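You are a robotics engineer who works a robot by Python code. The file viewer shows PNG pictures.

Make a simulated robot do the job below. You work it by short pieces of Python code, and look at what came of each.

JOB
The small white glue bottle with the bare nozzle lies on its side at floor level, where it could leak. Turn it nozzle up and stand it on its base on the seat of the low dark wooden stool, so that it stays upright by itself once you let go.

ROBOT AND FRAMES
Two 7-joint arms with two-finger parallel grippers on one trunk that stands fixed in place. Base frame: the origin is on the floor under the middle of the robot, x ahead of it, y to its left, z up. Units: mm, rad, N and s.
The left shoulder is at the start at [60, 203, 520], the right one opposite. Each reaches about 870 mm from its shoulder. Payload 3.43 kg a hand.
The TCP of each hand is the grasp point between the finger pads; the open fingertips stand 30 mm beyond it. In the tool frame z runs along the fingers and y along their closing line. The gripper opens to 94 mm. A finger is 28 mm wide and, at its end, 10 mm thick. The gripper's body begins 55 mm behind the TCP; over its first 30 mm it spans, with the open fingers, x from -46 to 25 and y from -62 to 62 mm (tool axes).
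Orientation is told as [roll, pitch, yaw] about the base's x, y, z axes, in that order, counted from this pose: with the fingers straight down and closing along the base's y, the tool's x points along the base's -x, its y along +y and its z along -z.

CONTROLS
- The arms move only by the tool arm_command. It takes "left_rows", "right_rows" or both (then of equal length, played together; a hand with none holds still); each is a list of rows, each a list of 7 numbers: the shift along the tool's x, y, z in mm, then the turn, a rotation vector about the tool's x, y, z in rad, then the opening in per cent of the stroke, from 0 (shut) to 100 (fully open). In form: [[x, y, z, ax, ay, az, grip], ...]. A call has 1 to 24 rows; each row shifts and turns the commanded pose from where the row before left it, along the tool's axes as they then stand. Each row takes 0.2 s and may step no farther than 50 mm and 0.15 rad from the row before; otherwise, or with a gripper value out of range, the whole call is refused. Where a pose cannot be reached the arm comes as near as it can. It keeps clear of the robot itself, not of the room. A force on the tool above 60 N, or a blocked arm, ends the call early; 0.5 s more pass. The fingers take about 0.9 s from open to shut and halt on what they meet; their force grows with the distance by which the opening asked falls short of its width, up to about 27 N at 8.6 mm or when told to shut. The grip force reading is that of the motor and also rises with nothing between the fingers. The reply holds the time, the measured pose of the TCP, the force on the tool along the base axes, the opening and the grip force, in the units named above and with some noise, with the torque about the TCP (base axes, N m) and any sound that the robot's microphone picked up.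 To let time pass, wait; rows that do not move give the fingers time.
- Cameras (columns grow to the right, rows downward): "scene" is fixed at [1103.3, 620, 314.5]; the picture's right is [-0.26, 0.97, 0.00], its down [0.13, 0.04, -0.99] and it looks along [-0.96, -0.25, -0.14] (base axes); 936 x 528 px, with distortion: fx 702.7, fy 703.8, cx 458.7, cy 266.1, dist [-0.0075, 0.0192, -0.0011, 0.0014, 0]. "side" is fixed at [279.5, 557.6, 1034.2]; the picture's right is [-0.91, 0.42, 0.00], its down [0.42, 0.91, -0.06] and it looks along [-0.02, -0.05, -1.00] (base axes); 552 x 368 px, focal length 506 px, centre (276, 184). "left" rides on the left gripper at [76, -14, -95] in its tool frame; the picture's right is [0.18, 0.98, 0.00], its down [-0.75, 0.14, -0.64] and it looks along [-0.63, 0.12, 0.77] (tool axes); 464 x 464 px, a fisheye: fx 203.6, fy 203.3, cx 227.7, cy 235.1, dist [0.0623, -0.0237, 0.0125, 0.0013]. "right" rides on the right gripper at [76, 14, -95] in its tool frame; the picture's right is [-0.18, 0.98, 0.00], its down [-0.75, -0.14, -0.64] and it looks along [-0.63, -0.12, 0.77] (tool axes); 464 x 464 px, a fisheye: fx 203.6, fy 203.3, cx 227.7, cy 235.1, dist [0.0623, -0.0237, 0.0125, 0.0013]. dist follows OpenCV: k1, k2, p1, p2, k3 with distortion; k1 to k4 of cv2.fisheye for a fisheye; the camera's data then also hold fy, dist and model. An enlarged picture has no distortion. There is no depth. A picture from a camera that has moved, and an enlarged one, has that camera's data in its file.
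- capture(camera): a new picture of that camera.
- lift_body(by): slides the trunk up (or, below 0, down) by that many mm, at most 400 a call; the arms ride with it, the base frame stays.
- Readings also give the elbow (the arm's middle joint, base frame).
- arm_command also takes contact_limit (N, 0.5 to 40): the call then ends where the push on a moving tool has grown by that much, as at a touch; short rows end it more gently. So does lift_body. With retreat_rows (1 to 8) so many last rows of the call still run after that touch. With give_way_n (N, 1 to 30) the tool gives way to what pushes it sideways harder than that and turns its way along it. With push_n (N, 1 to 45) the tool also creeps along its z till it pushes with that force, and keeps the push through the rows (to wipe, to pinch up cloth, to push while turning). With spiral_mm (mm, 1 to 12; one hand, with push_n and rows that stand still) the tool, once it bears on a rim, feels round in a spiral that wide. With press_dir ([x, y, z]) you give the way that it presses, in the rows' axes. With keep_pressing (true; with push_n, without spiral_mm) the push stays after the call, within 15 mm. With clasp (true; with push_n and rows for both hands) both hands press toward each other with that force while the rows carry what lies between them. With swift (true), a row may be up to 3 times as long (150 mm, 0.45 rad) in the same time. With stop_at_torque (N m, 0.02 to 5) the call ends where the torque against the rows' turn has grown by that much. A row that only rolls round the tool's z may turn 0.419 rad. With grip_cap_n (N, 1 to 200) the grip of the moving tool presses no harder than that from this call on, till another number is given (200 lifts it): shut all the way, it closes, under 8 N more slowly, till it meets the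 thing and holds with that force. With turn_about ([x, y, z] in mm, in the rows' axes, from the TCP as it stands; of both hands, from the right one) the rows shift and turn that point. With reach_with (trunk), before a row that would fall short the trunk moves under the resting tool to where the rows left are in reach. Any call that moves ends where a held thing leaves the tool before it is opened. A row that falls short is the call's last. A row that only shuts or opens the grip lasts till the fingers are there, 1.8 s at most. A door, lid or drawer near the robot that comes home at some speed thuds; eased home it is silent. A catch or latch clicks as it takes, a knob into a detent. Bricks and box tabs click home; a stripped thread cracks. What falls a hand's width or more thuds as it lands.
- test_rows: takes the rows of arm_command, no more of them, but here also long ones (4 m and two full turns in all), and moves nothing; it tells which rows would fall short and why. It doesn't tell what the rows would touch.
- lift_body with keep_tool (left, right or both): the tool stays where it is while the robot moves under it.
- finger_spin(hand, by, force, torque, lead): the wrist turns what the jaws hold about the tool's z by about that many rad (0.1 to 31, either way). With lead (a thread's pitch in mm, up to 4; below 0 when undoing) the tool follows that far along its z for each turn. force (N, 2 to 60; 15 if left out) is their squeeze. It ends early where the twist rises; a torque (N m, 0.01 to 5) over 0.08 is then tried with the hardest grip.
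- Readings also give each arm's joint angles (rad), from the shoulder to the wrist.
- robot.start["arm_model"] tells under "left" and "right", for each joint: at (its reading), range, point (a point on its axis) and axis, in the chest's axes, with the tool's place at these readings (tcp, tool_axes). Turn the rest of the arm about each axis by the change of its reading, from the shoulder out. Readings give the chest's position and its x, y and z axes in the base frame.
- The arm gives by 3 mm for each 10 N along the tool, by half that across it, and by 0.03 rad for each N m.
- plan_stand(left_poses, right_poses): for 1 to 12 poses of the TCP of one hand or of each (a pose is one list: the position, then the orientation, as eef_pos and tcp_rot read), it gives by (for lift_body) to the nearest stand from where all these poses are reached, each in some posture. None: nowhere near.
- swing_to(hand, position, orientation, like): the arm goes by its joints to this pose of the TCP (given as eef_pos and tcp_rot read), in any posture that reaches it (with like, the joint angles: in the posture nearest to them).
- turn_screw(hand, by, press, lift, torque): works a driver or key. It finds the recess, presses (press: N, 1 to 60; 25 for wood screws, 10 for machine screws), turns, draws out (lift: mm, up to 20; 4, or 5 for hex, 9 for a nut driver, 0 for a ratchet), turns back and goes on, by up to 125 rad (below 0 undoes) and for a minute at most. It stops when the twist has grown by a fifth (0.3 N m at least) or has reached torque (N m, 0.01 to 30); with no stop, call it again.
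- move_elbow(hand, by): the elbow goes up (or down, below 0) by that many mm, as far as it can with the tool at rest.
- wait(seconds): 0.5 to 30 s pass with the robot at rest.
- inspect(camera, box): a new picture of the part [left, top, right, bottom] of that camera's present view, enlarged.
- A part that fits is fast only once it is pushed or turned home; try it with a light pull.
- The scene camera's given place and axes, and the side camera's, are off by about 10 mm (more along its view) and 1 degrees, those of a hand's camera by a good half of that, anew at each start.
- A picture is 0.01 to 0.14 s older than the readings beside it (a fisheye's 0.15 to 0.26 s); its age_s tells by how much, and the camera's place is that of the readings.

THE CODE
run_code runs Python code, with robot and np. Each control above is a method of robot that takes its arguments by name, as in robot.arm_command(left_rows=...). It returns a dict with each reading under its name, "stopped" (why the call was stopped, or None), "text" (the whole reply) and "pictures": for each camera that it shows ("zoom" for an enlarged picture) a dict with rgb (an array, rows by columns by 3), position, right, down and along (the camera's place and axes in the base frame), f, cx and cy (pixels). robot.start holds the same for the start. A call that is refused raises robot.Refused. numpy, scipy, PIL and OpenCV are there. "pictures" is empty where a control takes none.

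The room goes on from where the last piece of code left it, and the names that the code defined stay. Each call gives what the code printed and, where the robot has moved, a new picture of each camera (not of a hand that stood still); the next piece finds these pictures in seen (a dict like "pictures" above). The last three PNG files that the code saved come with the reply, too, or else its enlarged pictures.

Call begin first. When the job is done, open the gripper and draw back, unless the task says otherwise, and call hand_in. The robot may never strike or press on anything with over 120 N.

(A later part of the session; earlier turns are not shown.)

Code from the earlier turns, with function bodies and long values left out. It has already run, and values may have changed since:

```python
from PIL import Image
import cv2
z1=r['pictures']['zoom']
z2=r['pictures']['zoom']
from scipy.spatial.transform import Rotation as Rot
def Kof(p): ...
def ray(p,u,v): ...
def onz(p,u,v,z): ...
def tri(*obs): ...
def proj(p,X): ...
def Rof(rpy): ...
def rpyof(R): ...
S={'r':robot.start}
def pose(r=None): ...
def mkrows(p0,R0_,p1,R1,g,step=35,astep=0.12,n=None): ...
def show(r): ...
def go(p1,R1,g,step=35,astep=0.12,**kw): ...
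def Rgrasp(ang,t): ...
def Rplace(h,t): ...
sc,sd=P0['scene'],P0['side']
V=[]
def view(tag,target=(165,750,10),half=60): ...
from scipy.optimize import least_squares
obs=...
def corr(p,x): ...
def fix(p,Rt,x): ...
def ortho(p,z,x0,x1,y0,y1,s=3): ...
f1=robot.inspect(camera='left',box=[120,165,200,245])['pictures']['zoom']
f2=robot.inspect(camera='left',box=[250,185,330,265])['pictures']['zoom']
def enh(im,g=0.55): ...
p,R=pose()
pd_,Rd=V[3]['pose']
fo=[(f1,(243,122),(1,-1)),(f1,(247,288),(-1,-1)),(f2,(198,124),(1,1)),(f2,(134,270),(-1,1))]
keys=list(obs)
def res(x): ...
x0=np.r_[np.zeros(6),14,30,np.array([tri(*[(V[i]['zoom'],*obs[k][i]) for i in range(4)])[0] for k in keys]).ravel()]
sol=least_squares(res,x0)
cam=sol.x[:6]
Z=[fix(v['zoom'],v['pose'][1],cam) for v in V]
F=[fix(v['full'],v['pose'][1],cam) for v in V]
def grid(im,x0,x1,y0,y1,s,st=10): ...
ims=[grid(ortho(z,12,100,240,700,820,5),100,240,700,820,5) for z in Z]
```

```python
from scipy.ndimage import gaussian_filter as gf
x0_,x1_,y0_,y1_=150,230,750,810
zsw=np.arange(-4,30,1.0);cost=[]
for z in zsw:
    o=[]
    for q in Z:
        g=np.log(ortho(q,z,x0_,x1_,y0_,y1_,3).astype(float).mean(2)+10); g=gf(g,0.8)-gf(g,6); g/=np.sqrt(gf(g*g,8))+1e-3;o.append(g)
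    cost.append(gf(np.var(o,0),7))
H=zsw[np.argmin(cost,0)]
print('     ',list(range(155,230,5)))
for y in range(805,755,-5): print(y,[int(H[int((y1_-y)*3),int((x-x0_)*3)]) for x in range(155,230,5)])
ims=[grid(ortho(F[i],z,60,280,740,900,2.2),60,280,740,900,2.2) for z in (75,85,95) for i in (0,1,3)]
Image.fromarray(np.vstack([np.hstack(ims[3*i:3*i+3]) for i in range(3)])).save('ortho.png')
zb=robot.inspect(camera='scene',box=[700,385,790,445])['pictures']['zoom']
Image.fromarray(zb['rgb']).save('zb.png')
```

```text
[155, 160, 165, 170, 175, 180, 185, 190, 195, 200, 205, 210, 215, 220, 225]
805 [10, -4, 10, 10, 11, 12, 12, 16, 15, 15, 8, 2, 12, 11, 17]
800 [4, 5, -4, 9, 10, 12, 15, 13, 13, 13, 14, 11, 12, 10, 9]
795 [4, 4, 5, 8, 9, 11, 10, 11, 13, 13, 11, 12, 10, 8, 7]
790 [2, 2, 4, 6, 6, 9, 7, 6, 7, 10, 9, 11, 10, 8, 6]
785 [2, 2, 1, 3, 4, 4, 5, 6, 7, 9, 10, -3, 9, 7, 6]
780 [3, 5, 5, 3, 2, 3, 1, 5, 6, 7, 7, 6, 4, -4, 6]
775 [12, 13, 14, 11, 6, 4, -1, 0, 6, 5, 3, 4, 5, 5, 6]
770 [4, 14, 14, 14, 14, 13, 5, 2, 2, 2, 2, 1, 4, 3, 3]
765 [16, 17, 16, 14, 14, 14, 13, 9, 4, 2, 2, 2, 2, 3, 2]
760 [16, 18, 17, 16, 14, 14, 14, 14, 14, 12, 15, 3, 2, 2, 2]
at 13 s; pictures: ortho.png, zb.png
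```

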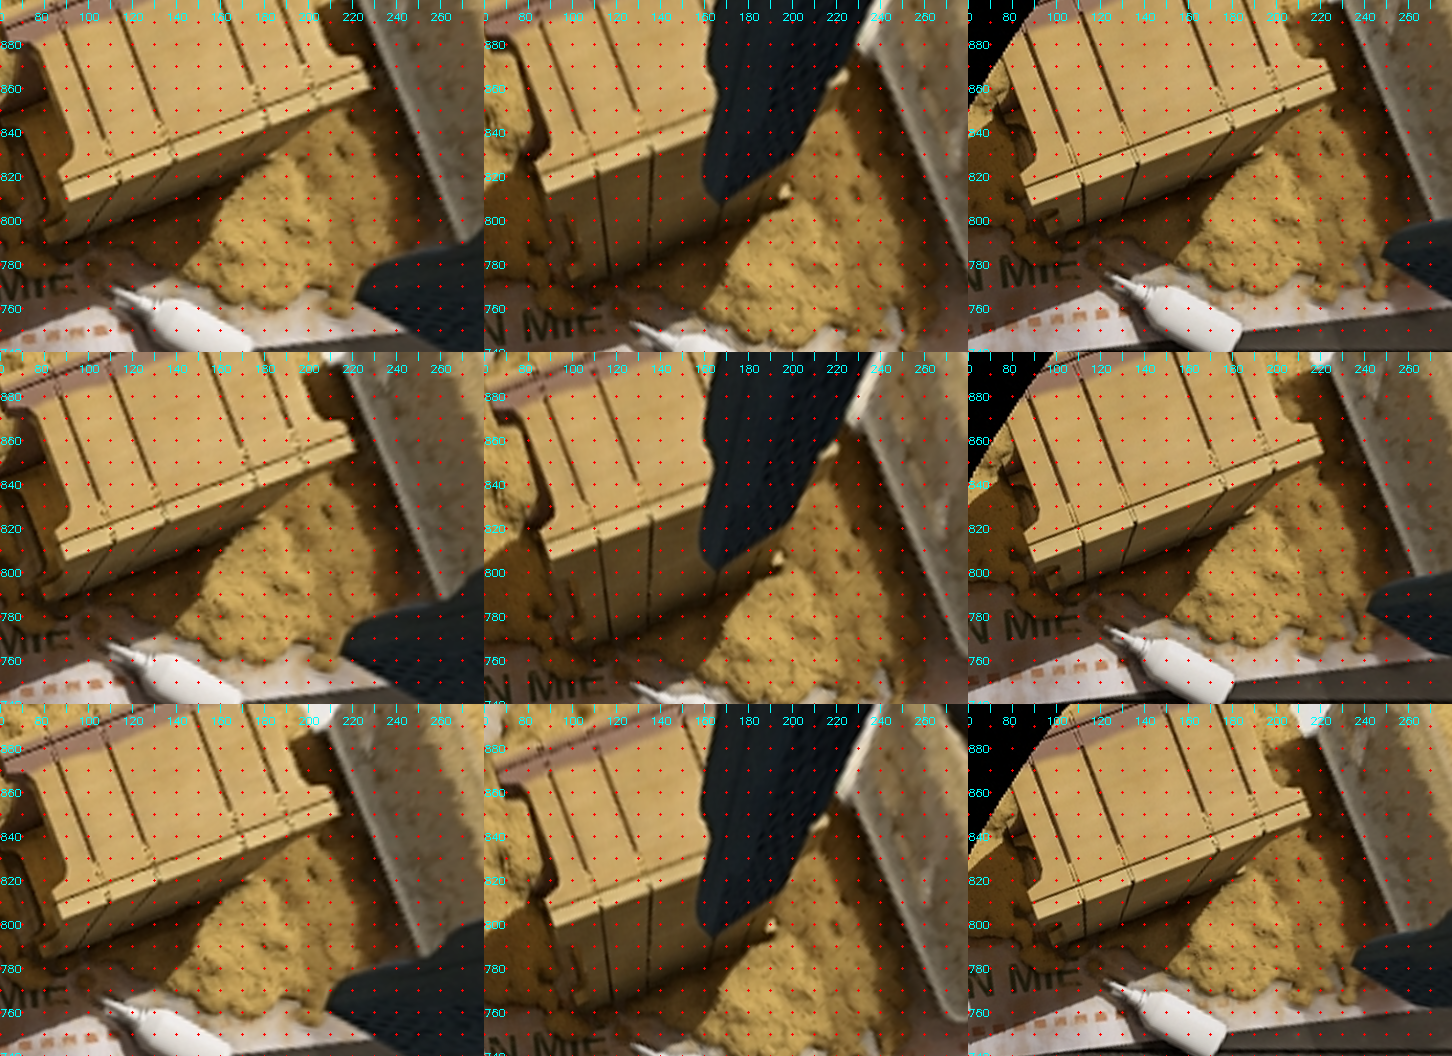

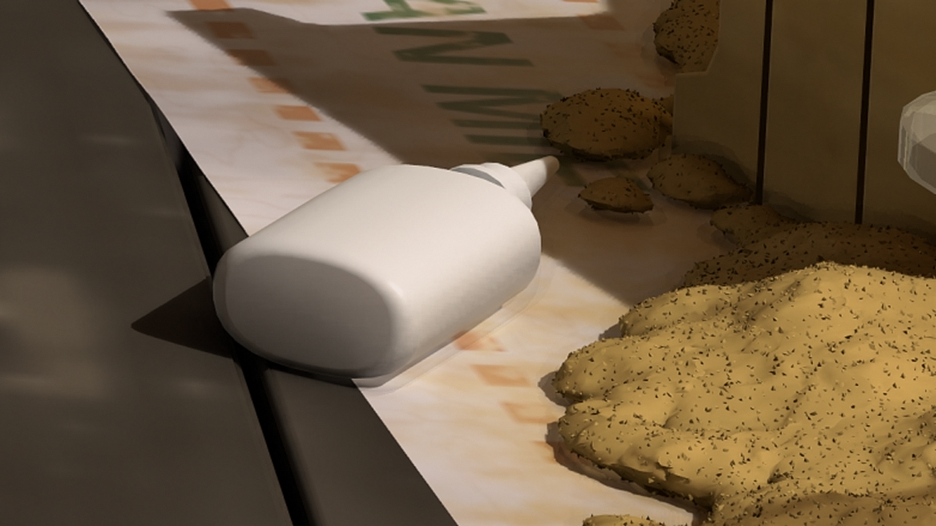

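```python
ang=np.radians(149.8);t=np.radians(13)
a=np.array([np.cos(ang),np.sin(ang),0]);n=np.array([a[1],-a[0],0]);print(a,n)
base=np.array([200.5,737,0])
Rg=Rgrasp(ang,t)
tipc=base+28*a-1*n+np.array([0,0,6.5])
Pg=tipc-30*Rg[:,2];print(Pg)
G=40
go(Pg+[0,0,110],Rg,G)
go(Pg+[0,0,55],Rg,G,step=15)
v=view('e',target=tipc,half=55)
zs=robot.inspect(camera='scene',box=[640,270,880,450])['pictures']['zoom']
Image.fromarray(zs['rgb']).save('zs.png')
q=fix(v['zoom'],v['pose'][1],cam)
def outline(q,w):
    im=grid(ortho(q,11,100,240,700,820,5),100,240,700,820,5)
    p,R=pose()
    for sy in(-1,1):
        pts=np.array([p+R@np.array([sx*14,sy*(w/2+d),30]) for sx,d in((-1,0),(1,0),(1,10),(-1,10))])
        cv2.polylines(im,[np.stack([(pts[:,0]-100)*5,(820-pts[:,1])*5],1).astype(np.int32)],True,(0,255,0),1)
    return im
Image.fromarray(outline(q,S['r']['left_grip_width'])).save('ortho.png')
Image.fromarray(v['zoom']['rgb']).save('zh.png')
```

```text
[-0.864  0.503  0.   ] [0.503 0.864 0.   ]
[169.965 753.615  35.731]
stop None pos [171.7, 753.6, 144.2] rot [-0.003, -0.224, -0.534] F [0.0, -0.8, 0.4] w 38.0 gf 0.1 q [1.525, 1.0, 0.147, 1.082, 0.059, 0.812, -2.066] elb [77.3, 543.3, 560.7]
stop None pos [168.3, 752.6, 91.9] rot [0.004, -0.235, -0.526] F [-0.2, -0.2, -0.5] w 38.0 gf 0.1 q [1.529, 1.145, 0.154, 0.956, 0.059, 0.794, -2.084] elb [80.8, 547.4, 515.6]
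at 16 s; pictures: scene, left, side, zs.png, ortho.png, zh.png
```

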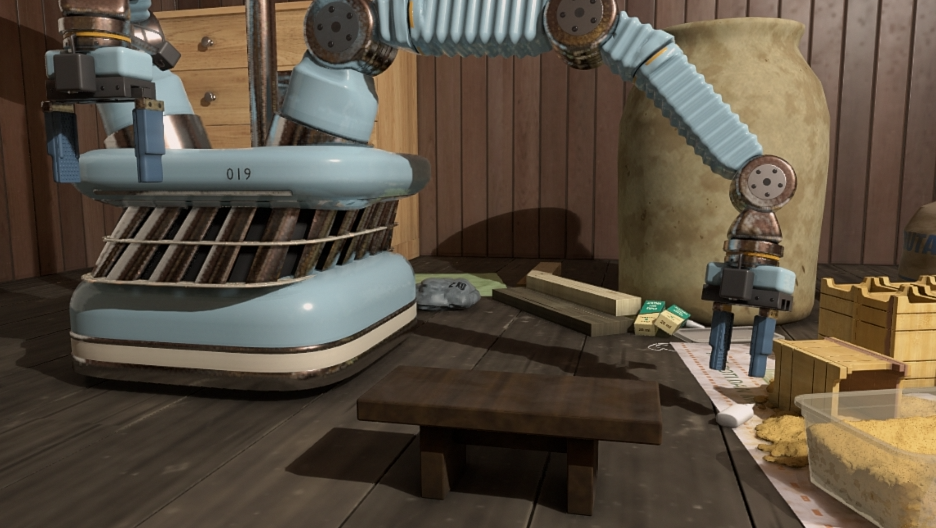

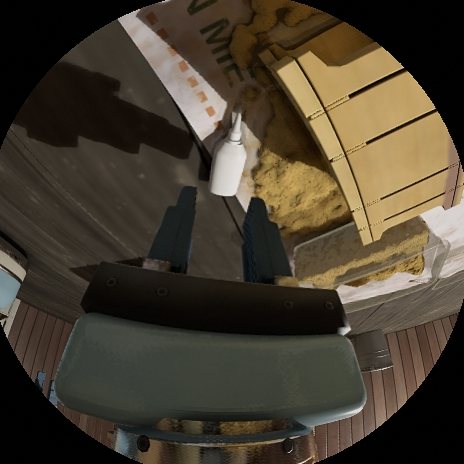

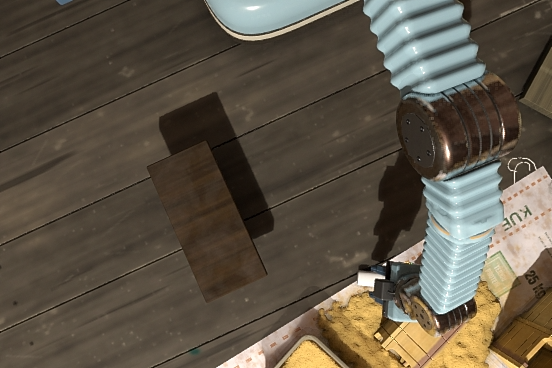

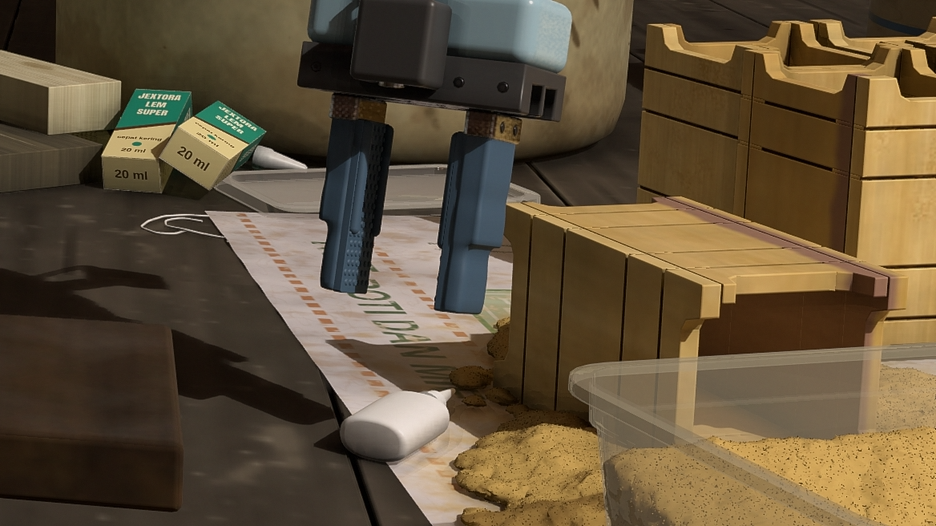

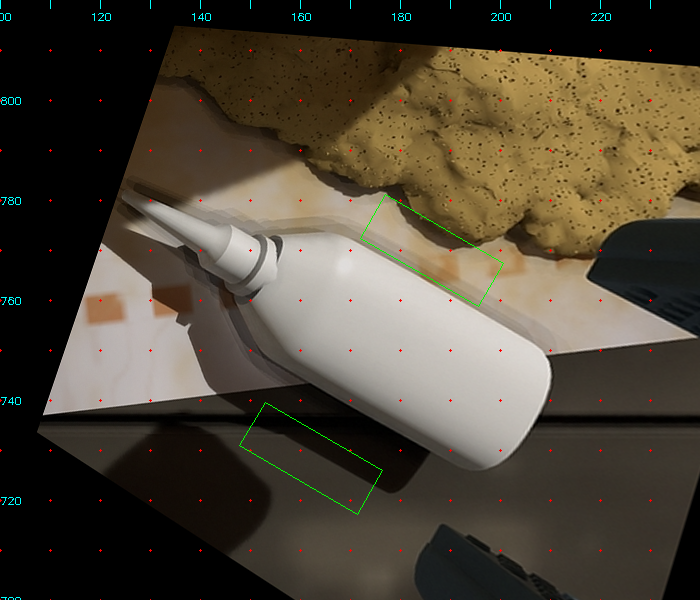

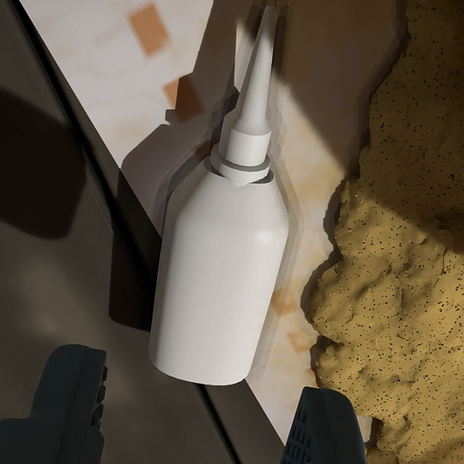

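```python
Pg=Pg+0.7*n
go(Pg+[0,0,22],Rg,G,step=10,contact_limit=4)
v=view('f',target=tipc,half=60)
zs=robot.inspect(camera='scene',box=[660,300,860,450])['pictures']['zoom']
Image.fromarray(zs['rgb']).save('zs.png')
q=fix(v['zoom'],v['pose'][1],cam)
Image.fromarray(outline(q,S['r']['left_grip_width'])).save('ortho.png')
Image.fromarray(v['zoom']['rgb']).save('zh.png')
print(Pg,pose()[0])
```

```text
stop None pos [170.2, 754.5, 57.9] rot [-0.003, -0.22, -0.526] F [0.1, -0.7, -0.1] w 38.0 gf 0.1 q [1.511, 1.257, 0.141, 0.817, 0.049, 0.817, -2.073] elb [85.3, 543.4, 474.0]
[170.317 754.22   35.731] [170.2 754.6  58.1]
at 18 s; pictures: scene, left, side, zs.png, ortho.png, zh.png
```

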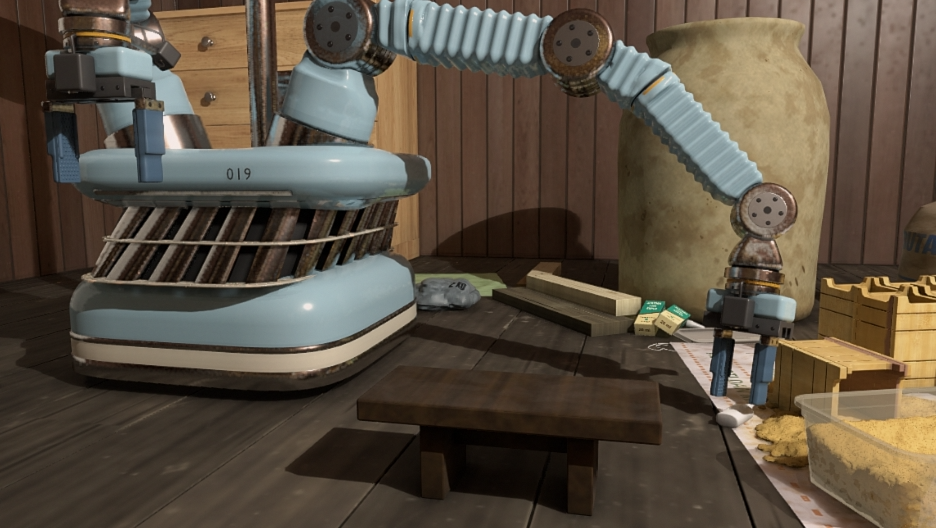

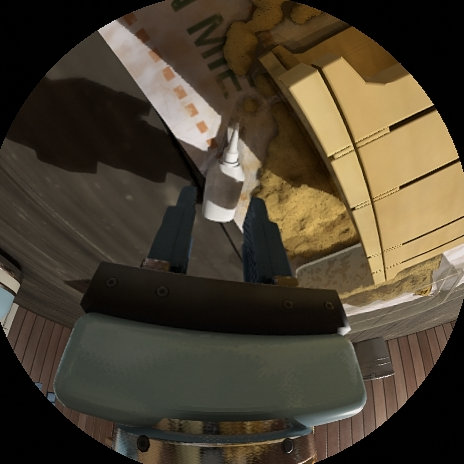

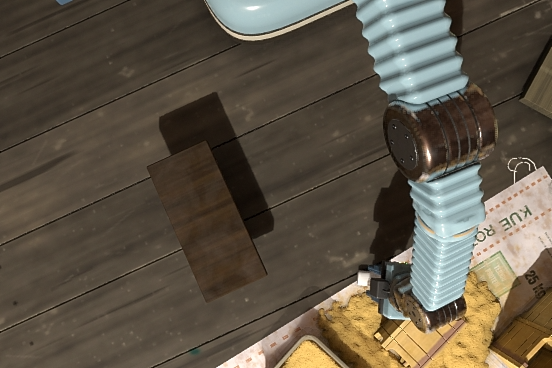

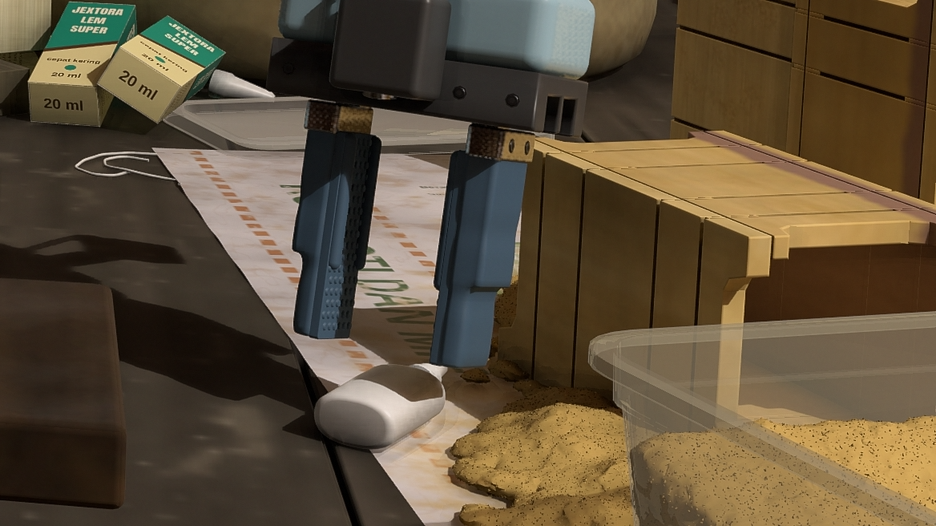

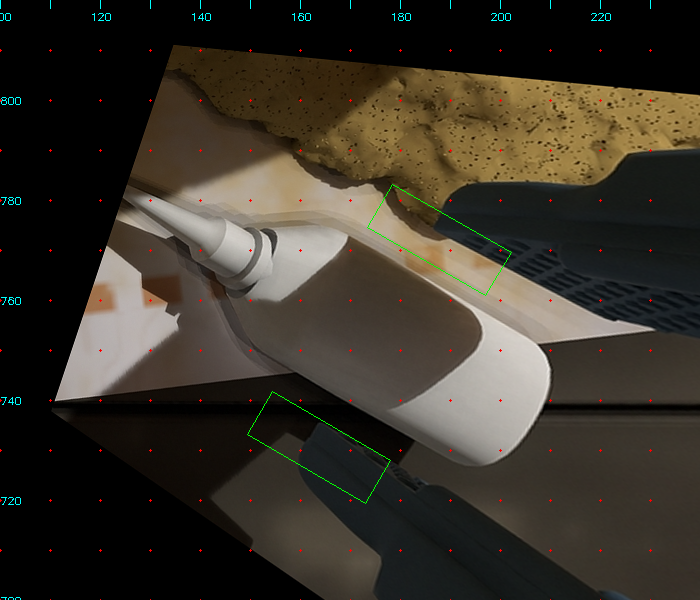

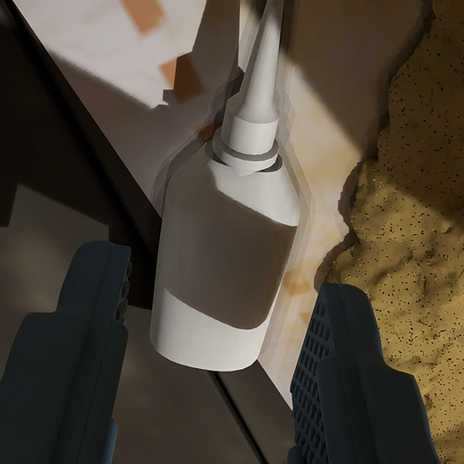

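```python
p,R=pose()
d=R.T@np.array([0.25,0.4,-22.0])/6
r=robot.arm_command(left_rows=[[*d,0,0,0,G]]*6,contact_limit=3);S['r']=r;show(r)
v=view('g',target=tipc,half=60);show(S['r'])
zs=robot.inspect(camera='scene',box=[690,370,810,450])['pictures']['zoom']
Image.fromarray(zs['rgb']).save('zs.png')
Image.fromarray(enh(v['zoom']['rgb'],0.7)).save('zh.png')
```

```text
stop None pos [172.9, 755.7, 34.8] rot [-0.003, -0.22, -0.528] F [0.0, 0.7, -0.5] w 38.0 gf 0.0 q [1.503, 1.344, 0.14, 0.7, 0.045, 0.848, -2.075] elb [88.7, 536.9, 444.3]
stop None pos [172.8, 755.6, 34.9] rot [-0.003, -0.22, -0.526] F [-0.2, 0.1, -0.3] w 38.0 gf 0.0 q [1.503, 1.344, 0.14, 0.702, 0.045, 0.846, -2.075] elb [87.8, 537.5, 444.5]
at 21 s; pictures: scene, left, side, zs.png, zh.png
```

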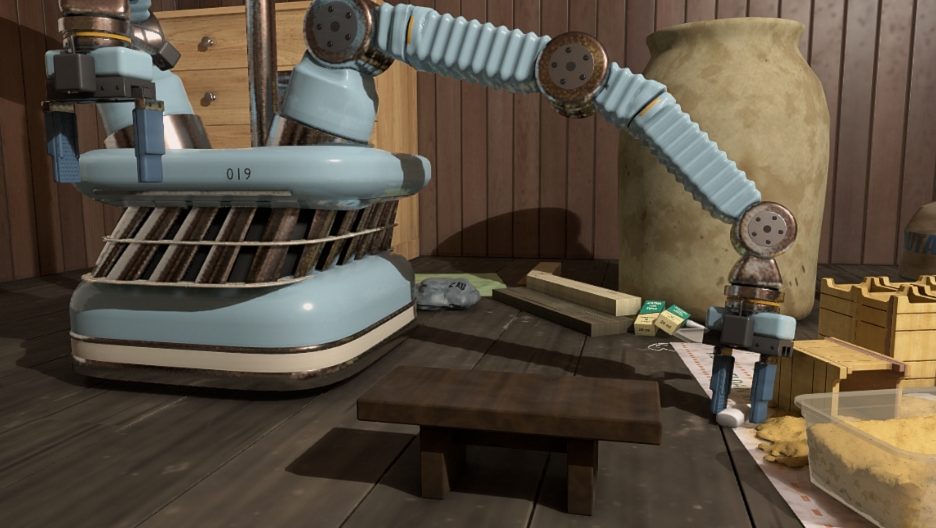

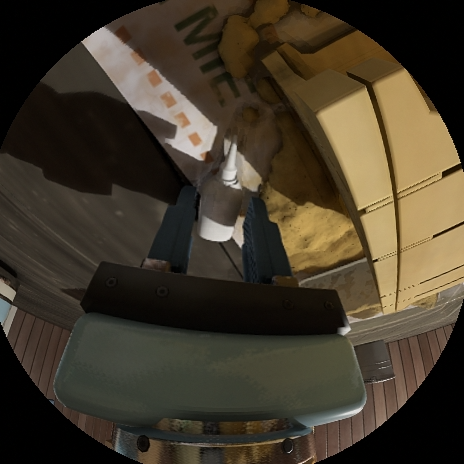

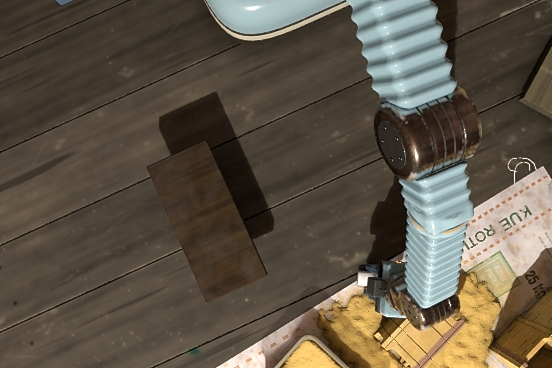

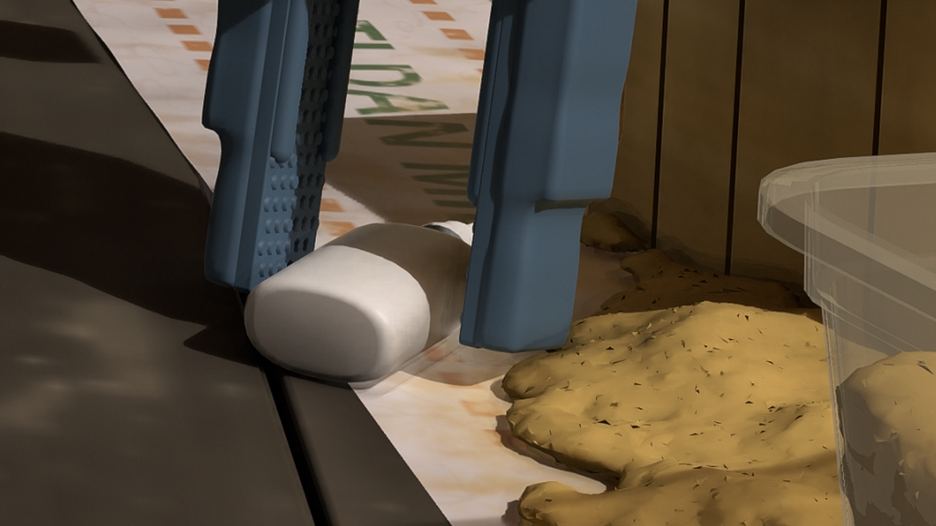

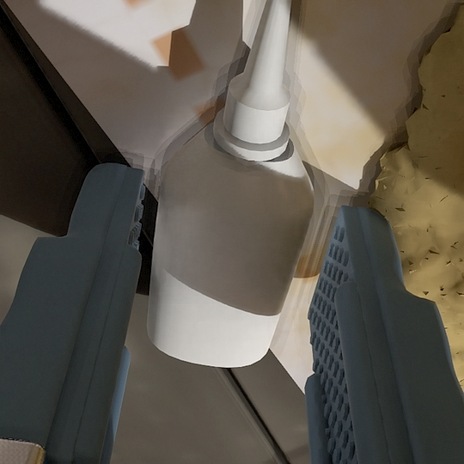

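```python
r=robot.arm_command(left_rows=[[0,-1.0,0,0,0,0,G]]);show(r)
r=robot.arm_command(left_rows=[[0,0,0,0,0,0,0]]*3,grip_cap_n=7);S['r']=r;show(r)
v=view('h',target=tipc,half=60);show(S['r'])
Pgr,Rgr=pose()
zs=robot.inspect(camera='scene',box=[690,370,810,450])['pictures']['zoom']
Image.fromarray(zs['rgb']).save('zs.png')
Image.fromarray(enh(v['zoom']['rgb'],0.7)).save('zh.png')
BOX=[160,125,280,245]
h0=robot.inspect(camera='left',box=BOX)['pictures']['zoom']
```

```text
stop None pos [171.0, 754.3, 33.9] rot [-0.003, -0.22, -0.526] F [0.9, 0.3, -0.4] w 38.0 gf 0.0 q [1.504, 1.339, 0.14, 0.712, 0.045, 0.841, -2.077] elb [86.5, 538.5, 442.7]
stop None pos [172.8, 756.9, 34.7] rot [-0.002, -0.224, -0.526] F [-0.2, 0.0, -0.1] w 27.9 gf 7.4 q [1.506, 1.346, 0.141, 0.7, 0.047, 0.848, -2.079] elb [86.3, 540.3, 443.2]
stop None pos [172.8, 756.8, 34.7] rot [-0.002, -0.224, -0.526] F [-0.5, 0.0, 0.2] w 27.9 gf 6.8 q [1.506, 1.344, 0.141, 0.7, 0.047, 0.848, -2.079] elb [86.3, 540.3, 443.2]
at 24 s; pictures: scene, left, side, zs.png, zh.png
```

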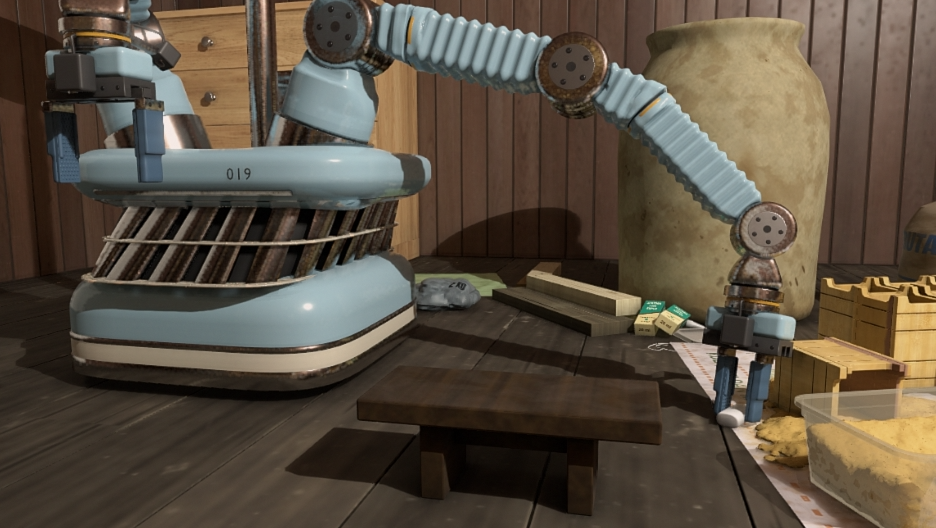

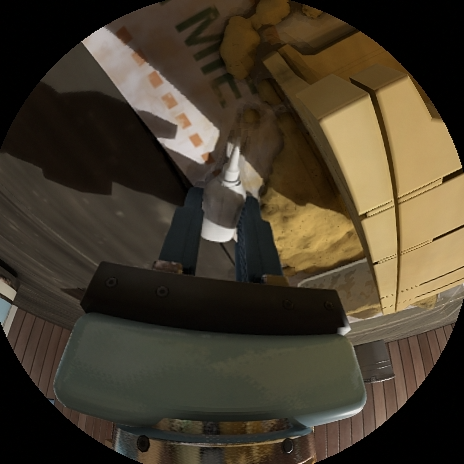

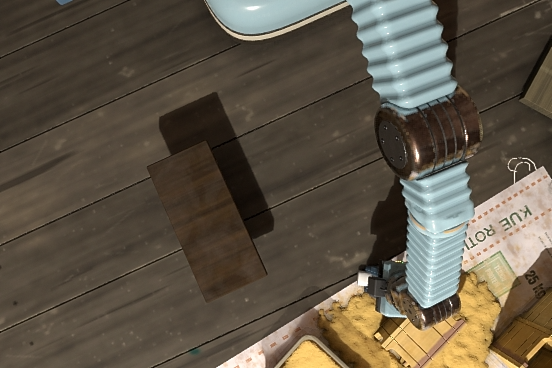

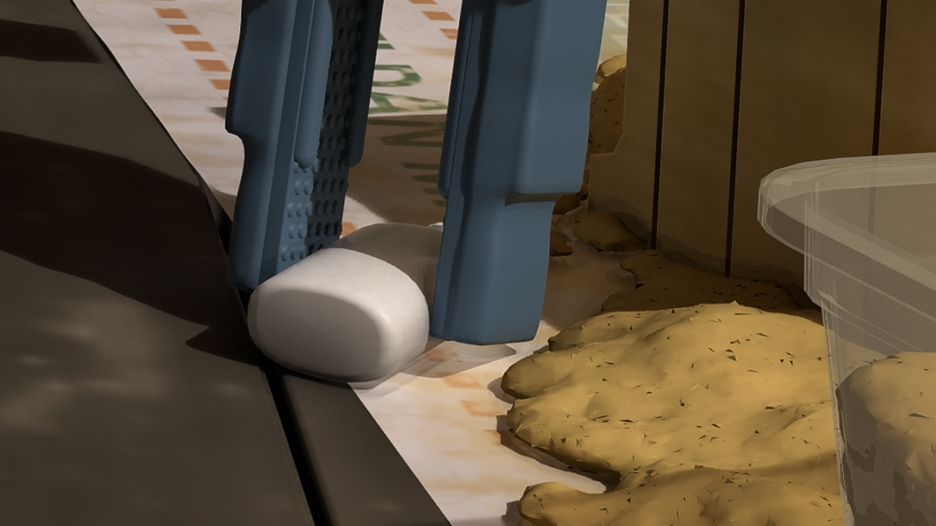

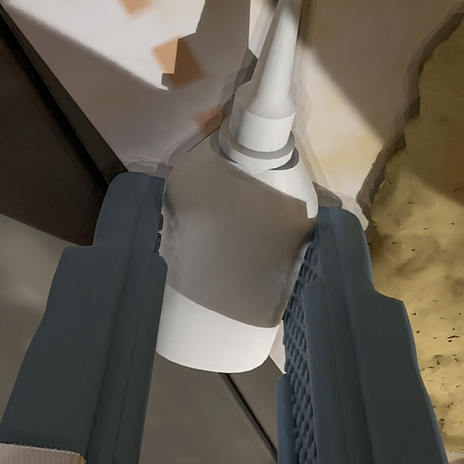

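```python
p,R=pose()
d=R.T@(np.array([0,0,30.0])-3*n)/6
r=robot.arm_command(left_rows=[[*d,0,0,0,0]]*6);S['r']=r;show(r)
h1=robot.inspect(camera='left',box=BOX)['pictures']['zoom']
zs=robot.inspect(camera='scene',box=[680,360,820,450])['pictures']['zoom']
Image.fromarray(zs['rgb']).save('zs.png')
Image.fromarray(np.hstack([enh(h0['rgb'],0.7),enh(h1['rgb'],0.7)])).save('zh.png')
```

```text
stop None pos [170.2, 751.9, 64.4] rot [-0.002, -0.224, -0.526] F [-0.2, -0.1, -0.3] w 27.9 gf 7.4 q [1.517, 1.225, 0.147, 0.869, 0.049, 0.799, -2.073] elb [79.8, 546.0, 481.8]
at 25 s; pictures: scene, left, side, zs.png, zh.png
```

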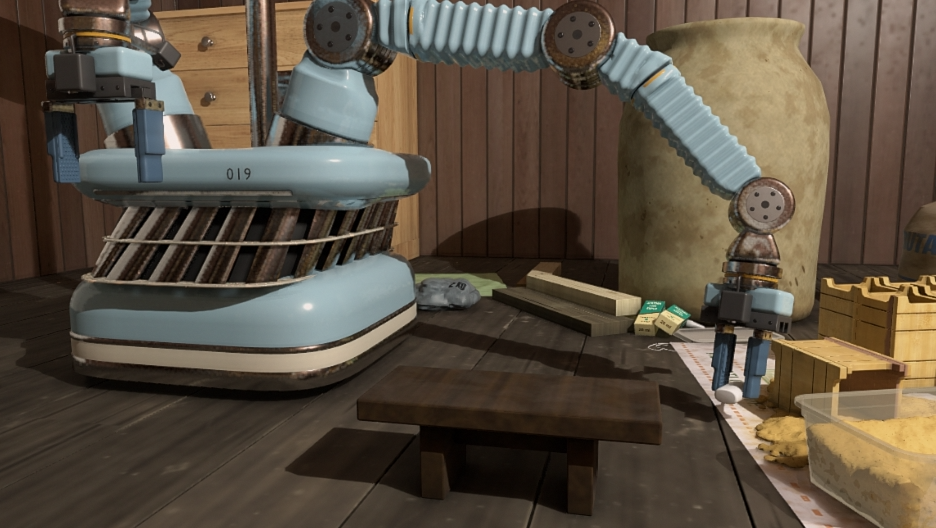

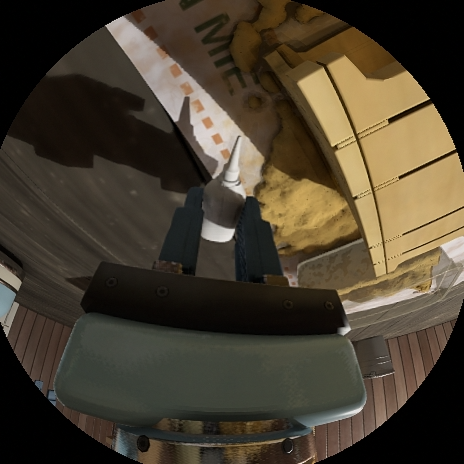

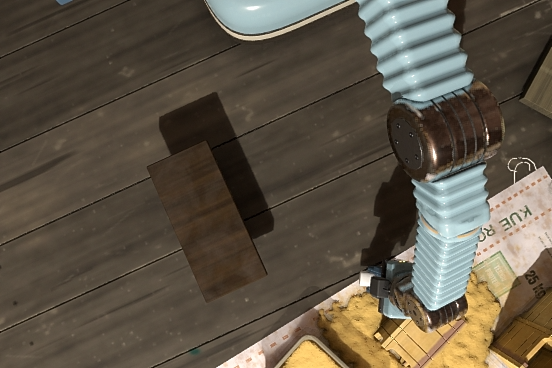

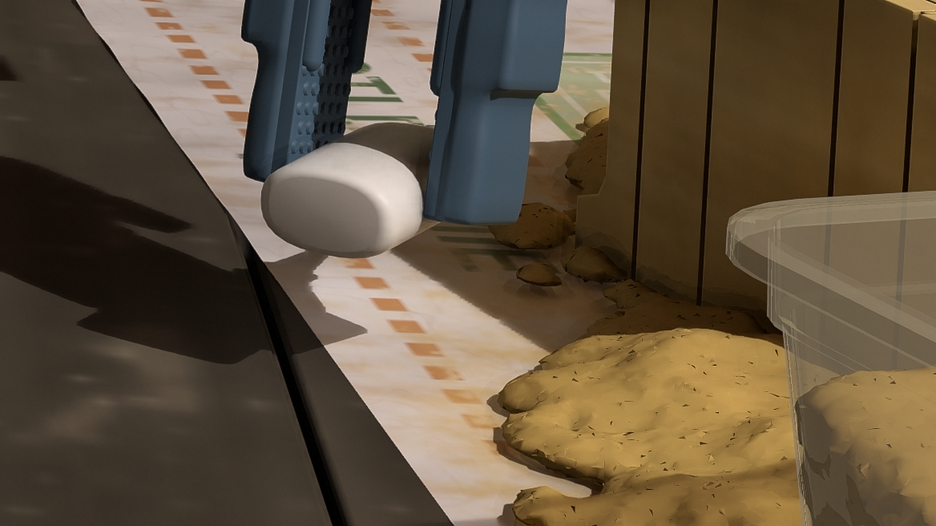

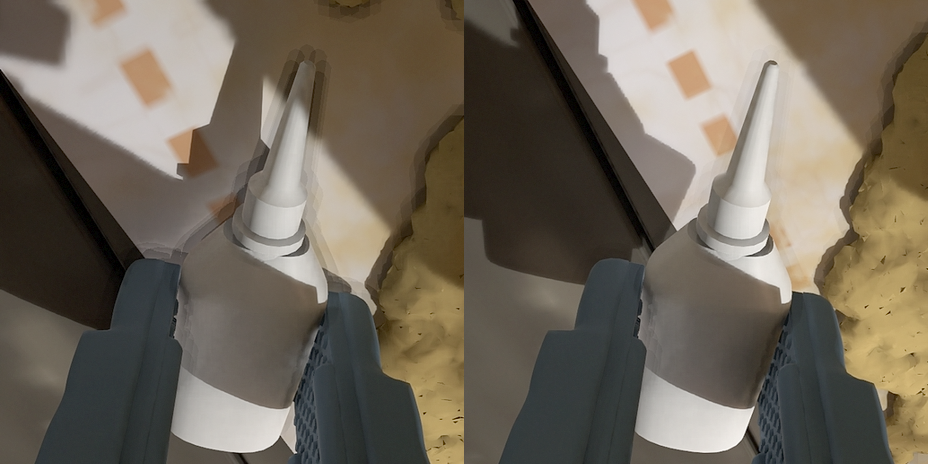

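```python
a_tool=Rgr.T@a; print(a_tool)
tb=np.arctan2(-a_tool[2],a_tool[0]);print(np.degrees(tb))
p,R=pose()
go([165,735,200],R,0,step=15)
Rp=Rplace(np.radians(10),tb)
p,R=pose()
rows=mkrows(p,R,np.array([350,530,240.]),Rp,0,step=20,astep=0.08)
print(len(rows),robot.test_rows(left_rows=rows[:24])['text'])
```

```text
[ 0.975  0.001 -0.222]
12.834351513453962
stop None pos [162.8, 736.2, 199.7] rot [-0.001, -0.222, -0.526] F [0.8, -0.3, -0.5] w 27.9 gf 7.8 q [1.534, 0.813, 0.129, 1.295, 0.099, 0.782, -2.079] elb [76.7, 530.5, 623.0]
34 every row is in reach
at 28 s; pictures: scene, left, side
```

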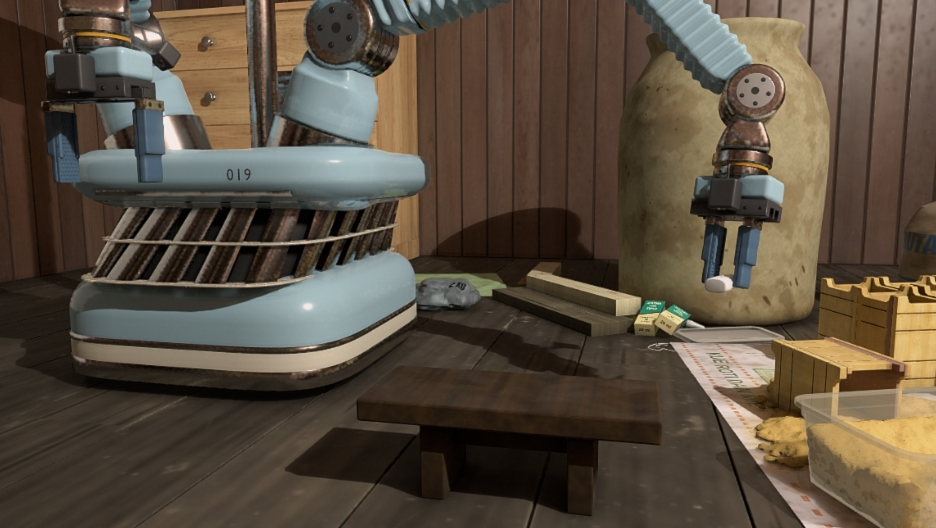

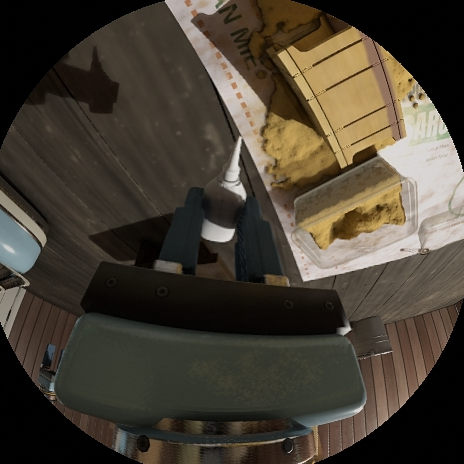

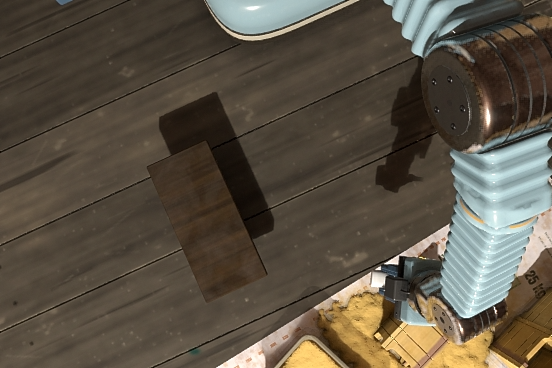

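```python
p,R=pose()
Rr=R.copy();zsn=[]
for row in rows:
    Rr=Rr@Rot.from_rotvec(row[3:6]).as_matrix();zsn.append(round((Rr@a_tool)[2],2))
print(zsn)
r24=mkrows(p,R,np.array([350,530,240.]),Rp,0,n=24)
tt=robot.test_rows(left_rows=r24)['text'];print(tt)
if 'every row' in tt and min(zsn)>-0.05:
    r=robot.arm_command(left_rows=rows[:17]);S['r']=r;show(r)
```

```text
[np.float64(0.02), np.float64(0.05), np.float64(0.07), np.float64(0.1), np.float64(0.13), np.float64(0.17), np.float64(0.2), np.float64(0.24), np.float64(0.27), np.float64(0.31), np.float64(0.35), np.float64(0.39), np.float64(0.43), np.float64(0.48), np.float64(0.52), np.float64(0.56), np.float64(0.6), np.float64(0.64), np.float64(0.68), np.float64(0.71), np.float64(0.75), np.float64(0.78), np.float64(0.82), np.float64(0.85), np.float64(0.87), np.float64(0.9), np.float64(0.92), np.float64(0.94), np.float64(0.96), np.float64(0.97), np.float64(0.99), np.float64(0.99), np.float64(1.0), np.float64(1.0)]
every row is in reach
stop None pos [257.3, 632.4, 218.9] rot [0.642, 0.475, -1.421] F [-0.3, 0.2, -0.1] w 27.9 gf 7.1 q [1.681, 0.672, 0.405, 2.149, -0.457, -0.6, -2.67] elb [44.4, 509.1, 669.2]
at 31 s; pictures: scene, left, side
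```

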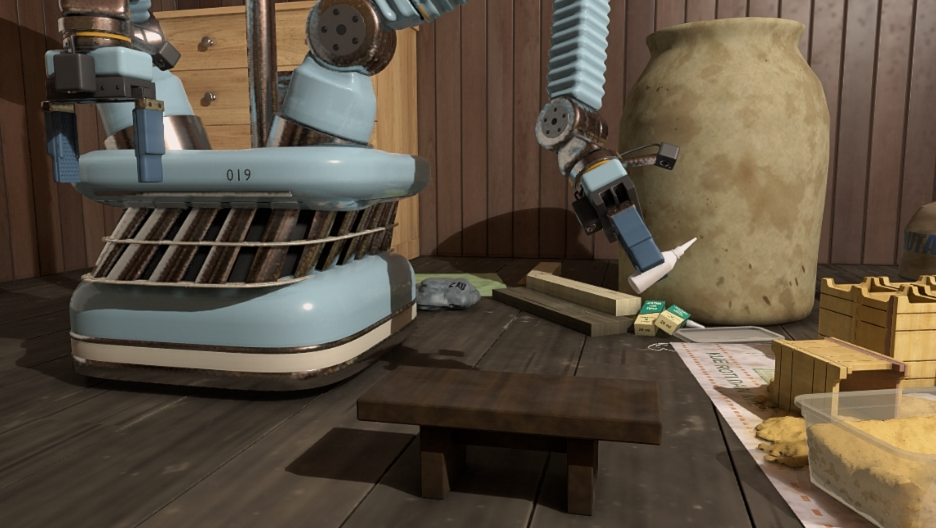

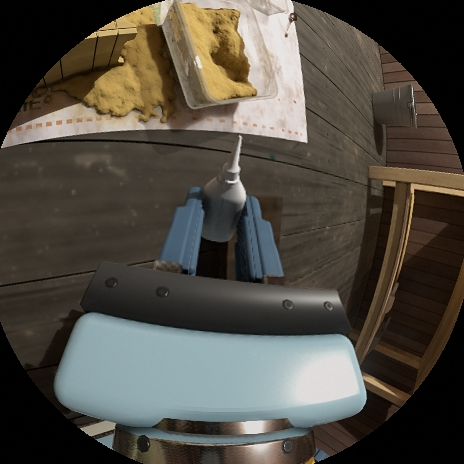

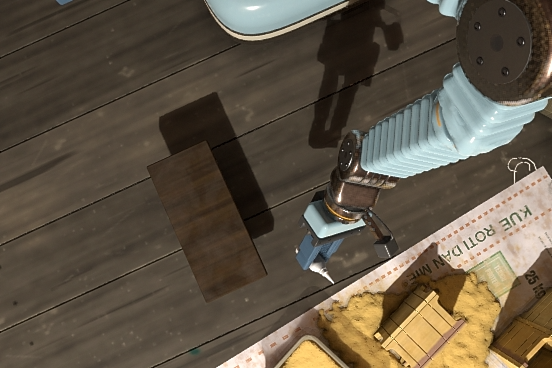

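```python
for h in (0,10,25,40):
    Rp=Rplace(np.radians(h),tb);hd=np.array([np.cos(np.radians(h)),np.sin(np.radians(h)),0])
    p0,Rc=pose();rows=[]
    for p1,nn in ((np.array([370,520,220.]),12),(np.array([385,520,125.]),4),(np.array([385,520,135.])-90*hd,4)):
        rows+=mkrows(p0,Rc,p1,Rp,0,n=nn);p0,Rc=p1,Rp
    print(h,robot.test_rows(left_rows=rows)['text'])
```

```text
0 left hand would fall short: row 20 (row 20: joint 6, 7 at its end (1 is at the shoulder); short by 12.0 mm and 0.0 rad; another posture of the arm reaches the last pose; with reach_with the robot looks for a place from which the rows are in reach)
10 left hand would fall short: row 20 (row 20: joint 6, 7 at its end (1 is at the shoulder); short by 18.0 mm and 0.0 rad; another posture of the arm reaches the last pose; with reach_with the robot looks for a place from which the rows are in reach)
25 every row is in reach
40 every row is in reach
at 31 s; pictures: scene, side
```

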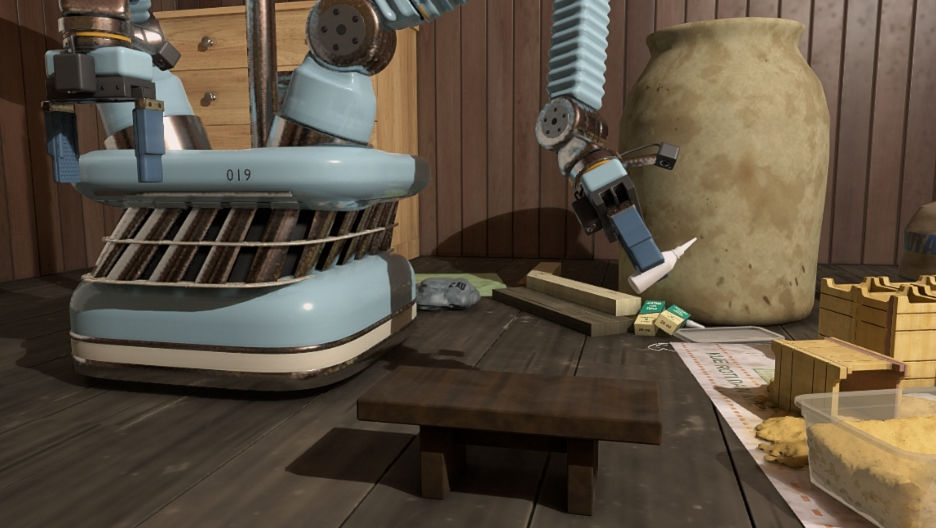

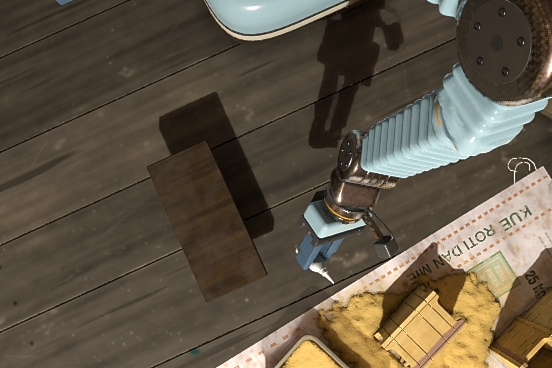

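```python
Rp=Rplace(np.radians(35),tb)
go([380,540,225],Rp,0,step=20,astep=0.08)
v=view('i',target=(420,540,95),half=60)
h2=robot.inspect(camera='left',box=BOX)['pictures']['zoom']
p,R=pose();c=proj(sc,p)[0];print(c)
zs=robot.inspect(camera='scene',box=[int(c[0]-90),int(c[1]-65),int(c[0]+110),int(c[1]+50)])['pictures']['zoom']
Image.fromarray(zs['rgb']).save('zs.png')
Image.fromarray(np.hstack([enh(h1['rgb'],0.7),enh(h2['rgb'],0.7)])).save('zh.png')
print(R@a_tool)
```

```text
stop None pos [380.5, 538.6, 226.6] rot [0.024, 1.346, -2.513] F [-0.1, 0.0, -1.0] w 27.9 gf 7.3 q [0.55, 1.096, -0.562, 2.208, -0.176, -1.735, -2.951] elb [321.7, 419.0, 576.3]
[561.544 253.543]
[-0.002  0.004  1.   ]
at 35 s; pictures: scene, left, side, zs.png, zh.png
```

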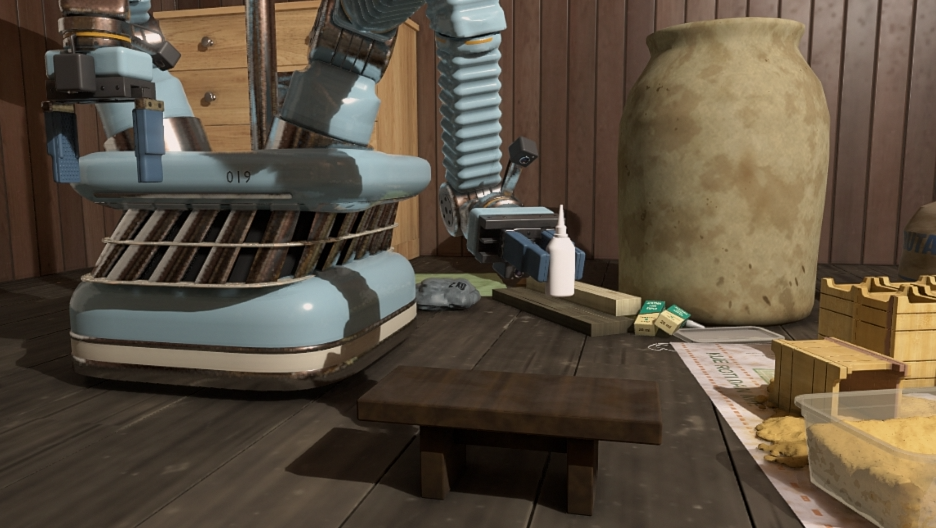

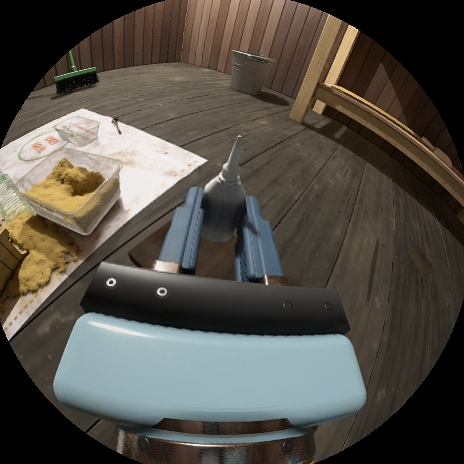

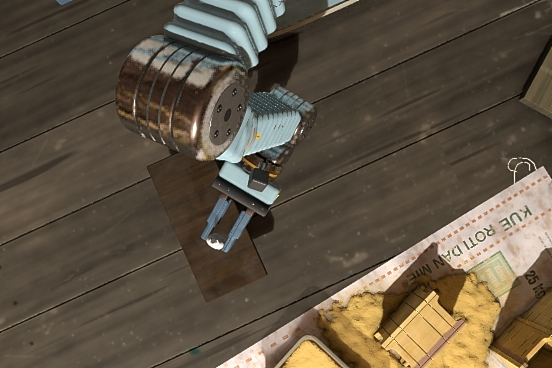

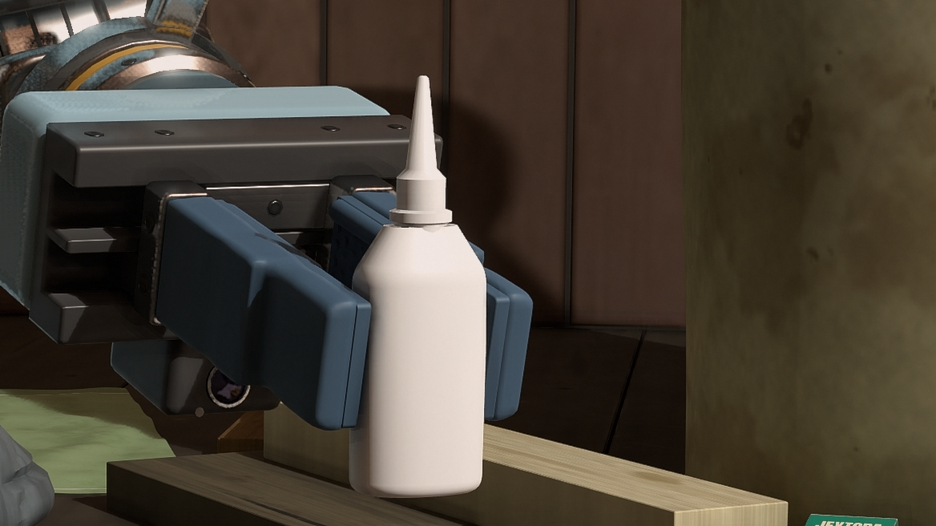

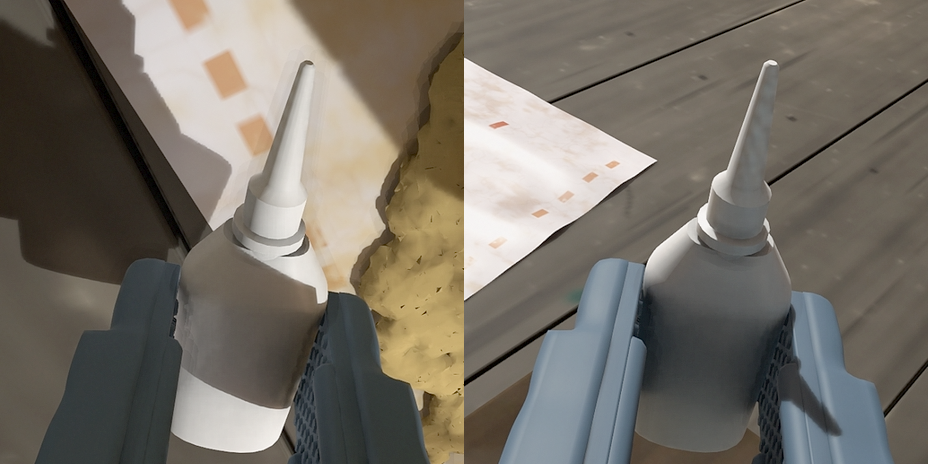

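```python
p,R=pose()
tip_t=Rgr.T@(np.array([124.5,780.5,11])+1.0*n-Pgr);base_t=Rgr.T@(np.array([200.5,737,11])+1.0*n-Pgr);print(tip_t,base_t)
tipw=p+R@tip_t;basew=p+R@base_t;print(tipw,basew)
zsd=robot.inspect(camera='side',box=[170,200,290,280])['pictures']['zoom']
Image.fromarray(zsd['rgb']).save('zsd.png')
print(proj(zsd,tipw),proj(zs,tipw),proj(zs,basew))
for k,X in zip(keys,sol.x[8:].reshape(-1,3)): print(k,proj(z1,X),proj(z2,X))
```

```text
[57.593 -2.732 11.192] [-27.786  -2.155  30.642]
[398.114 554.598 279.835] [398.66  553.704 192.273]
[[149.951 207.373]] [[495.036  65.414]] [[481.39 464.12]]
tip [[333.197 237.702]] [[523.806 114.06 ]]
d1 [[308.317 182.442]] [[426.993 159.658]]
d2 [[335.7  164.92]] [[413.025 142.734]]
d3 [[363.226 147.622]] [[399.927 126.621]]
d4 [[390.269 131.034]] [[387.954 110.62 ]]
at 35 s; pictures: zsd.png
```

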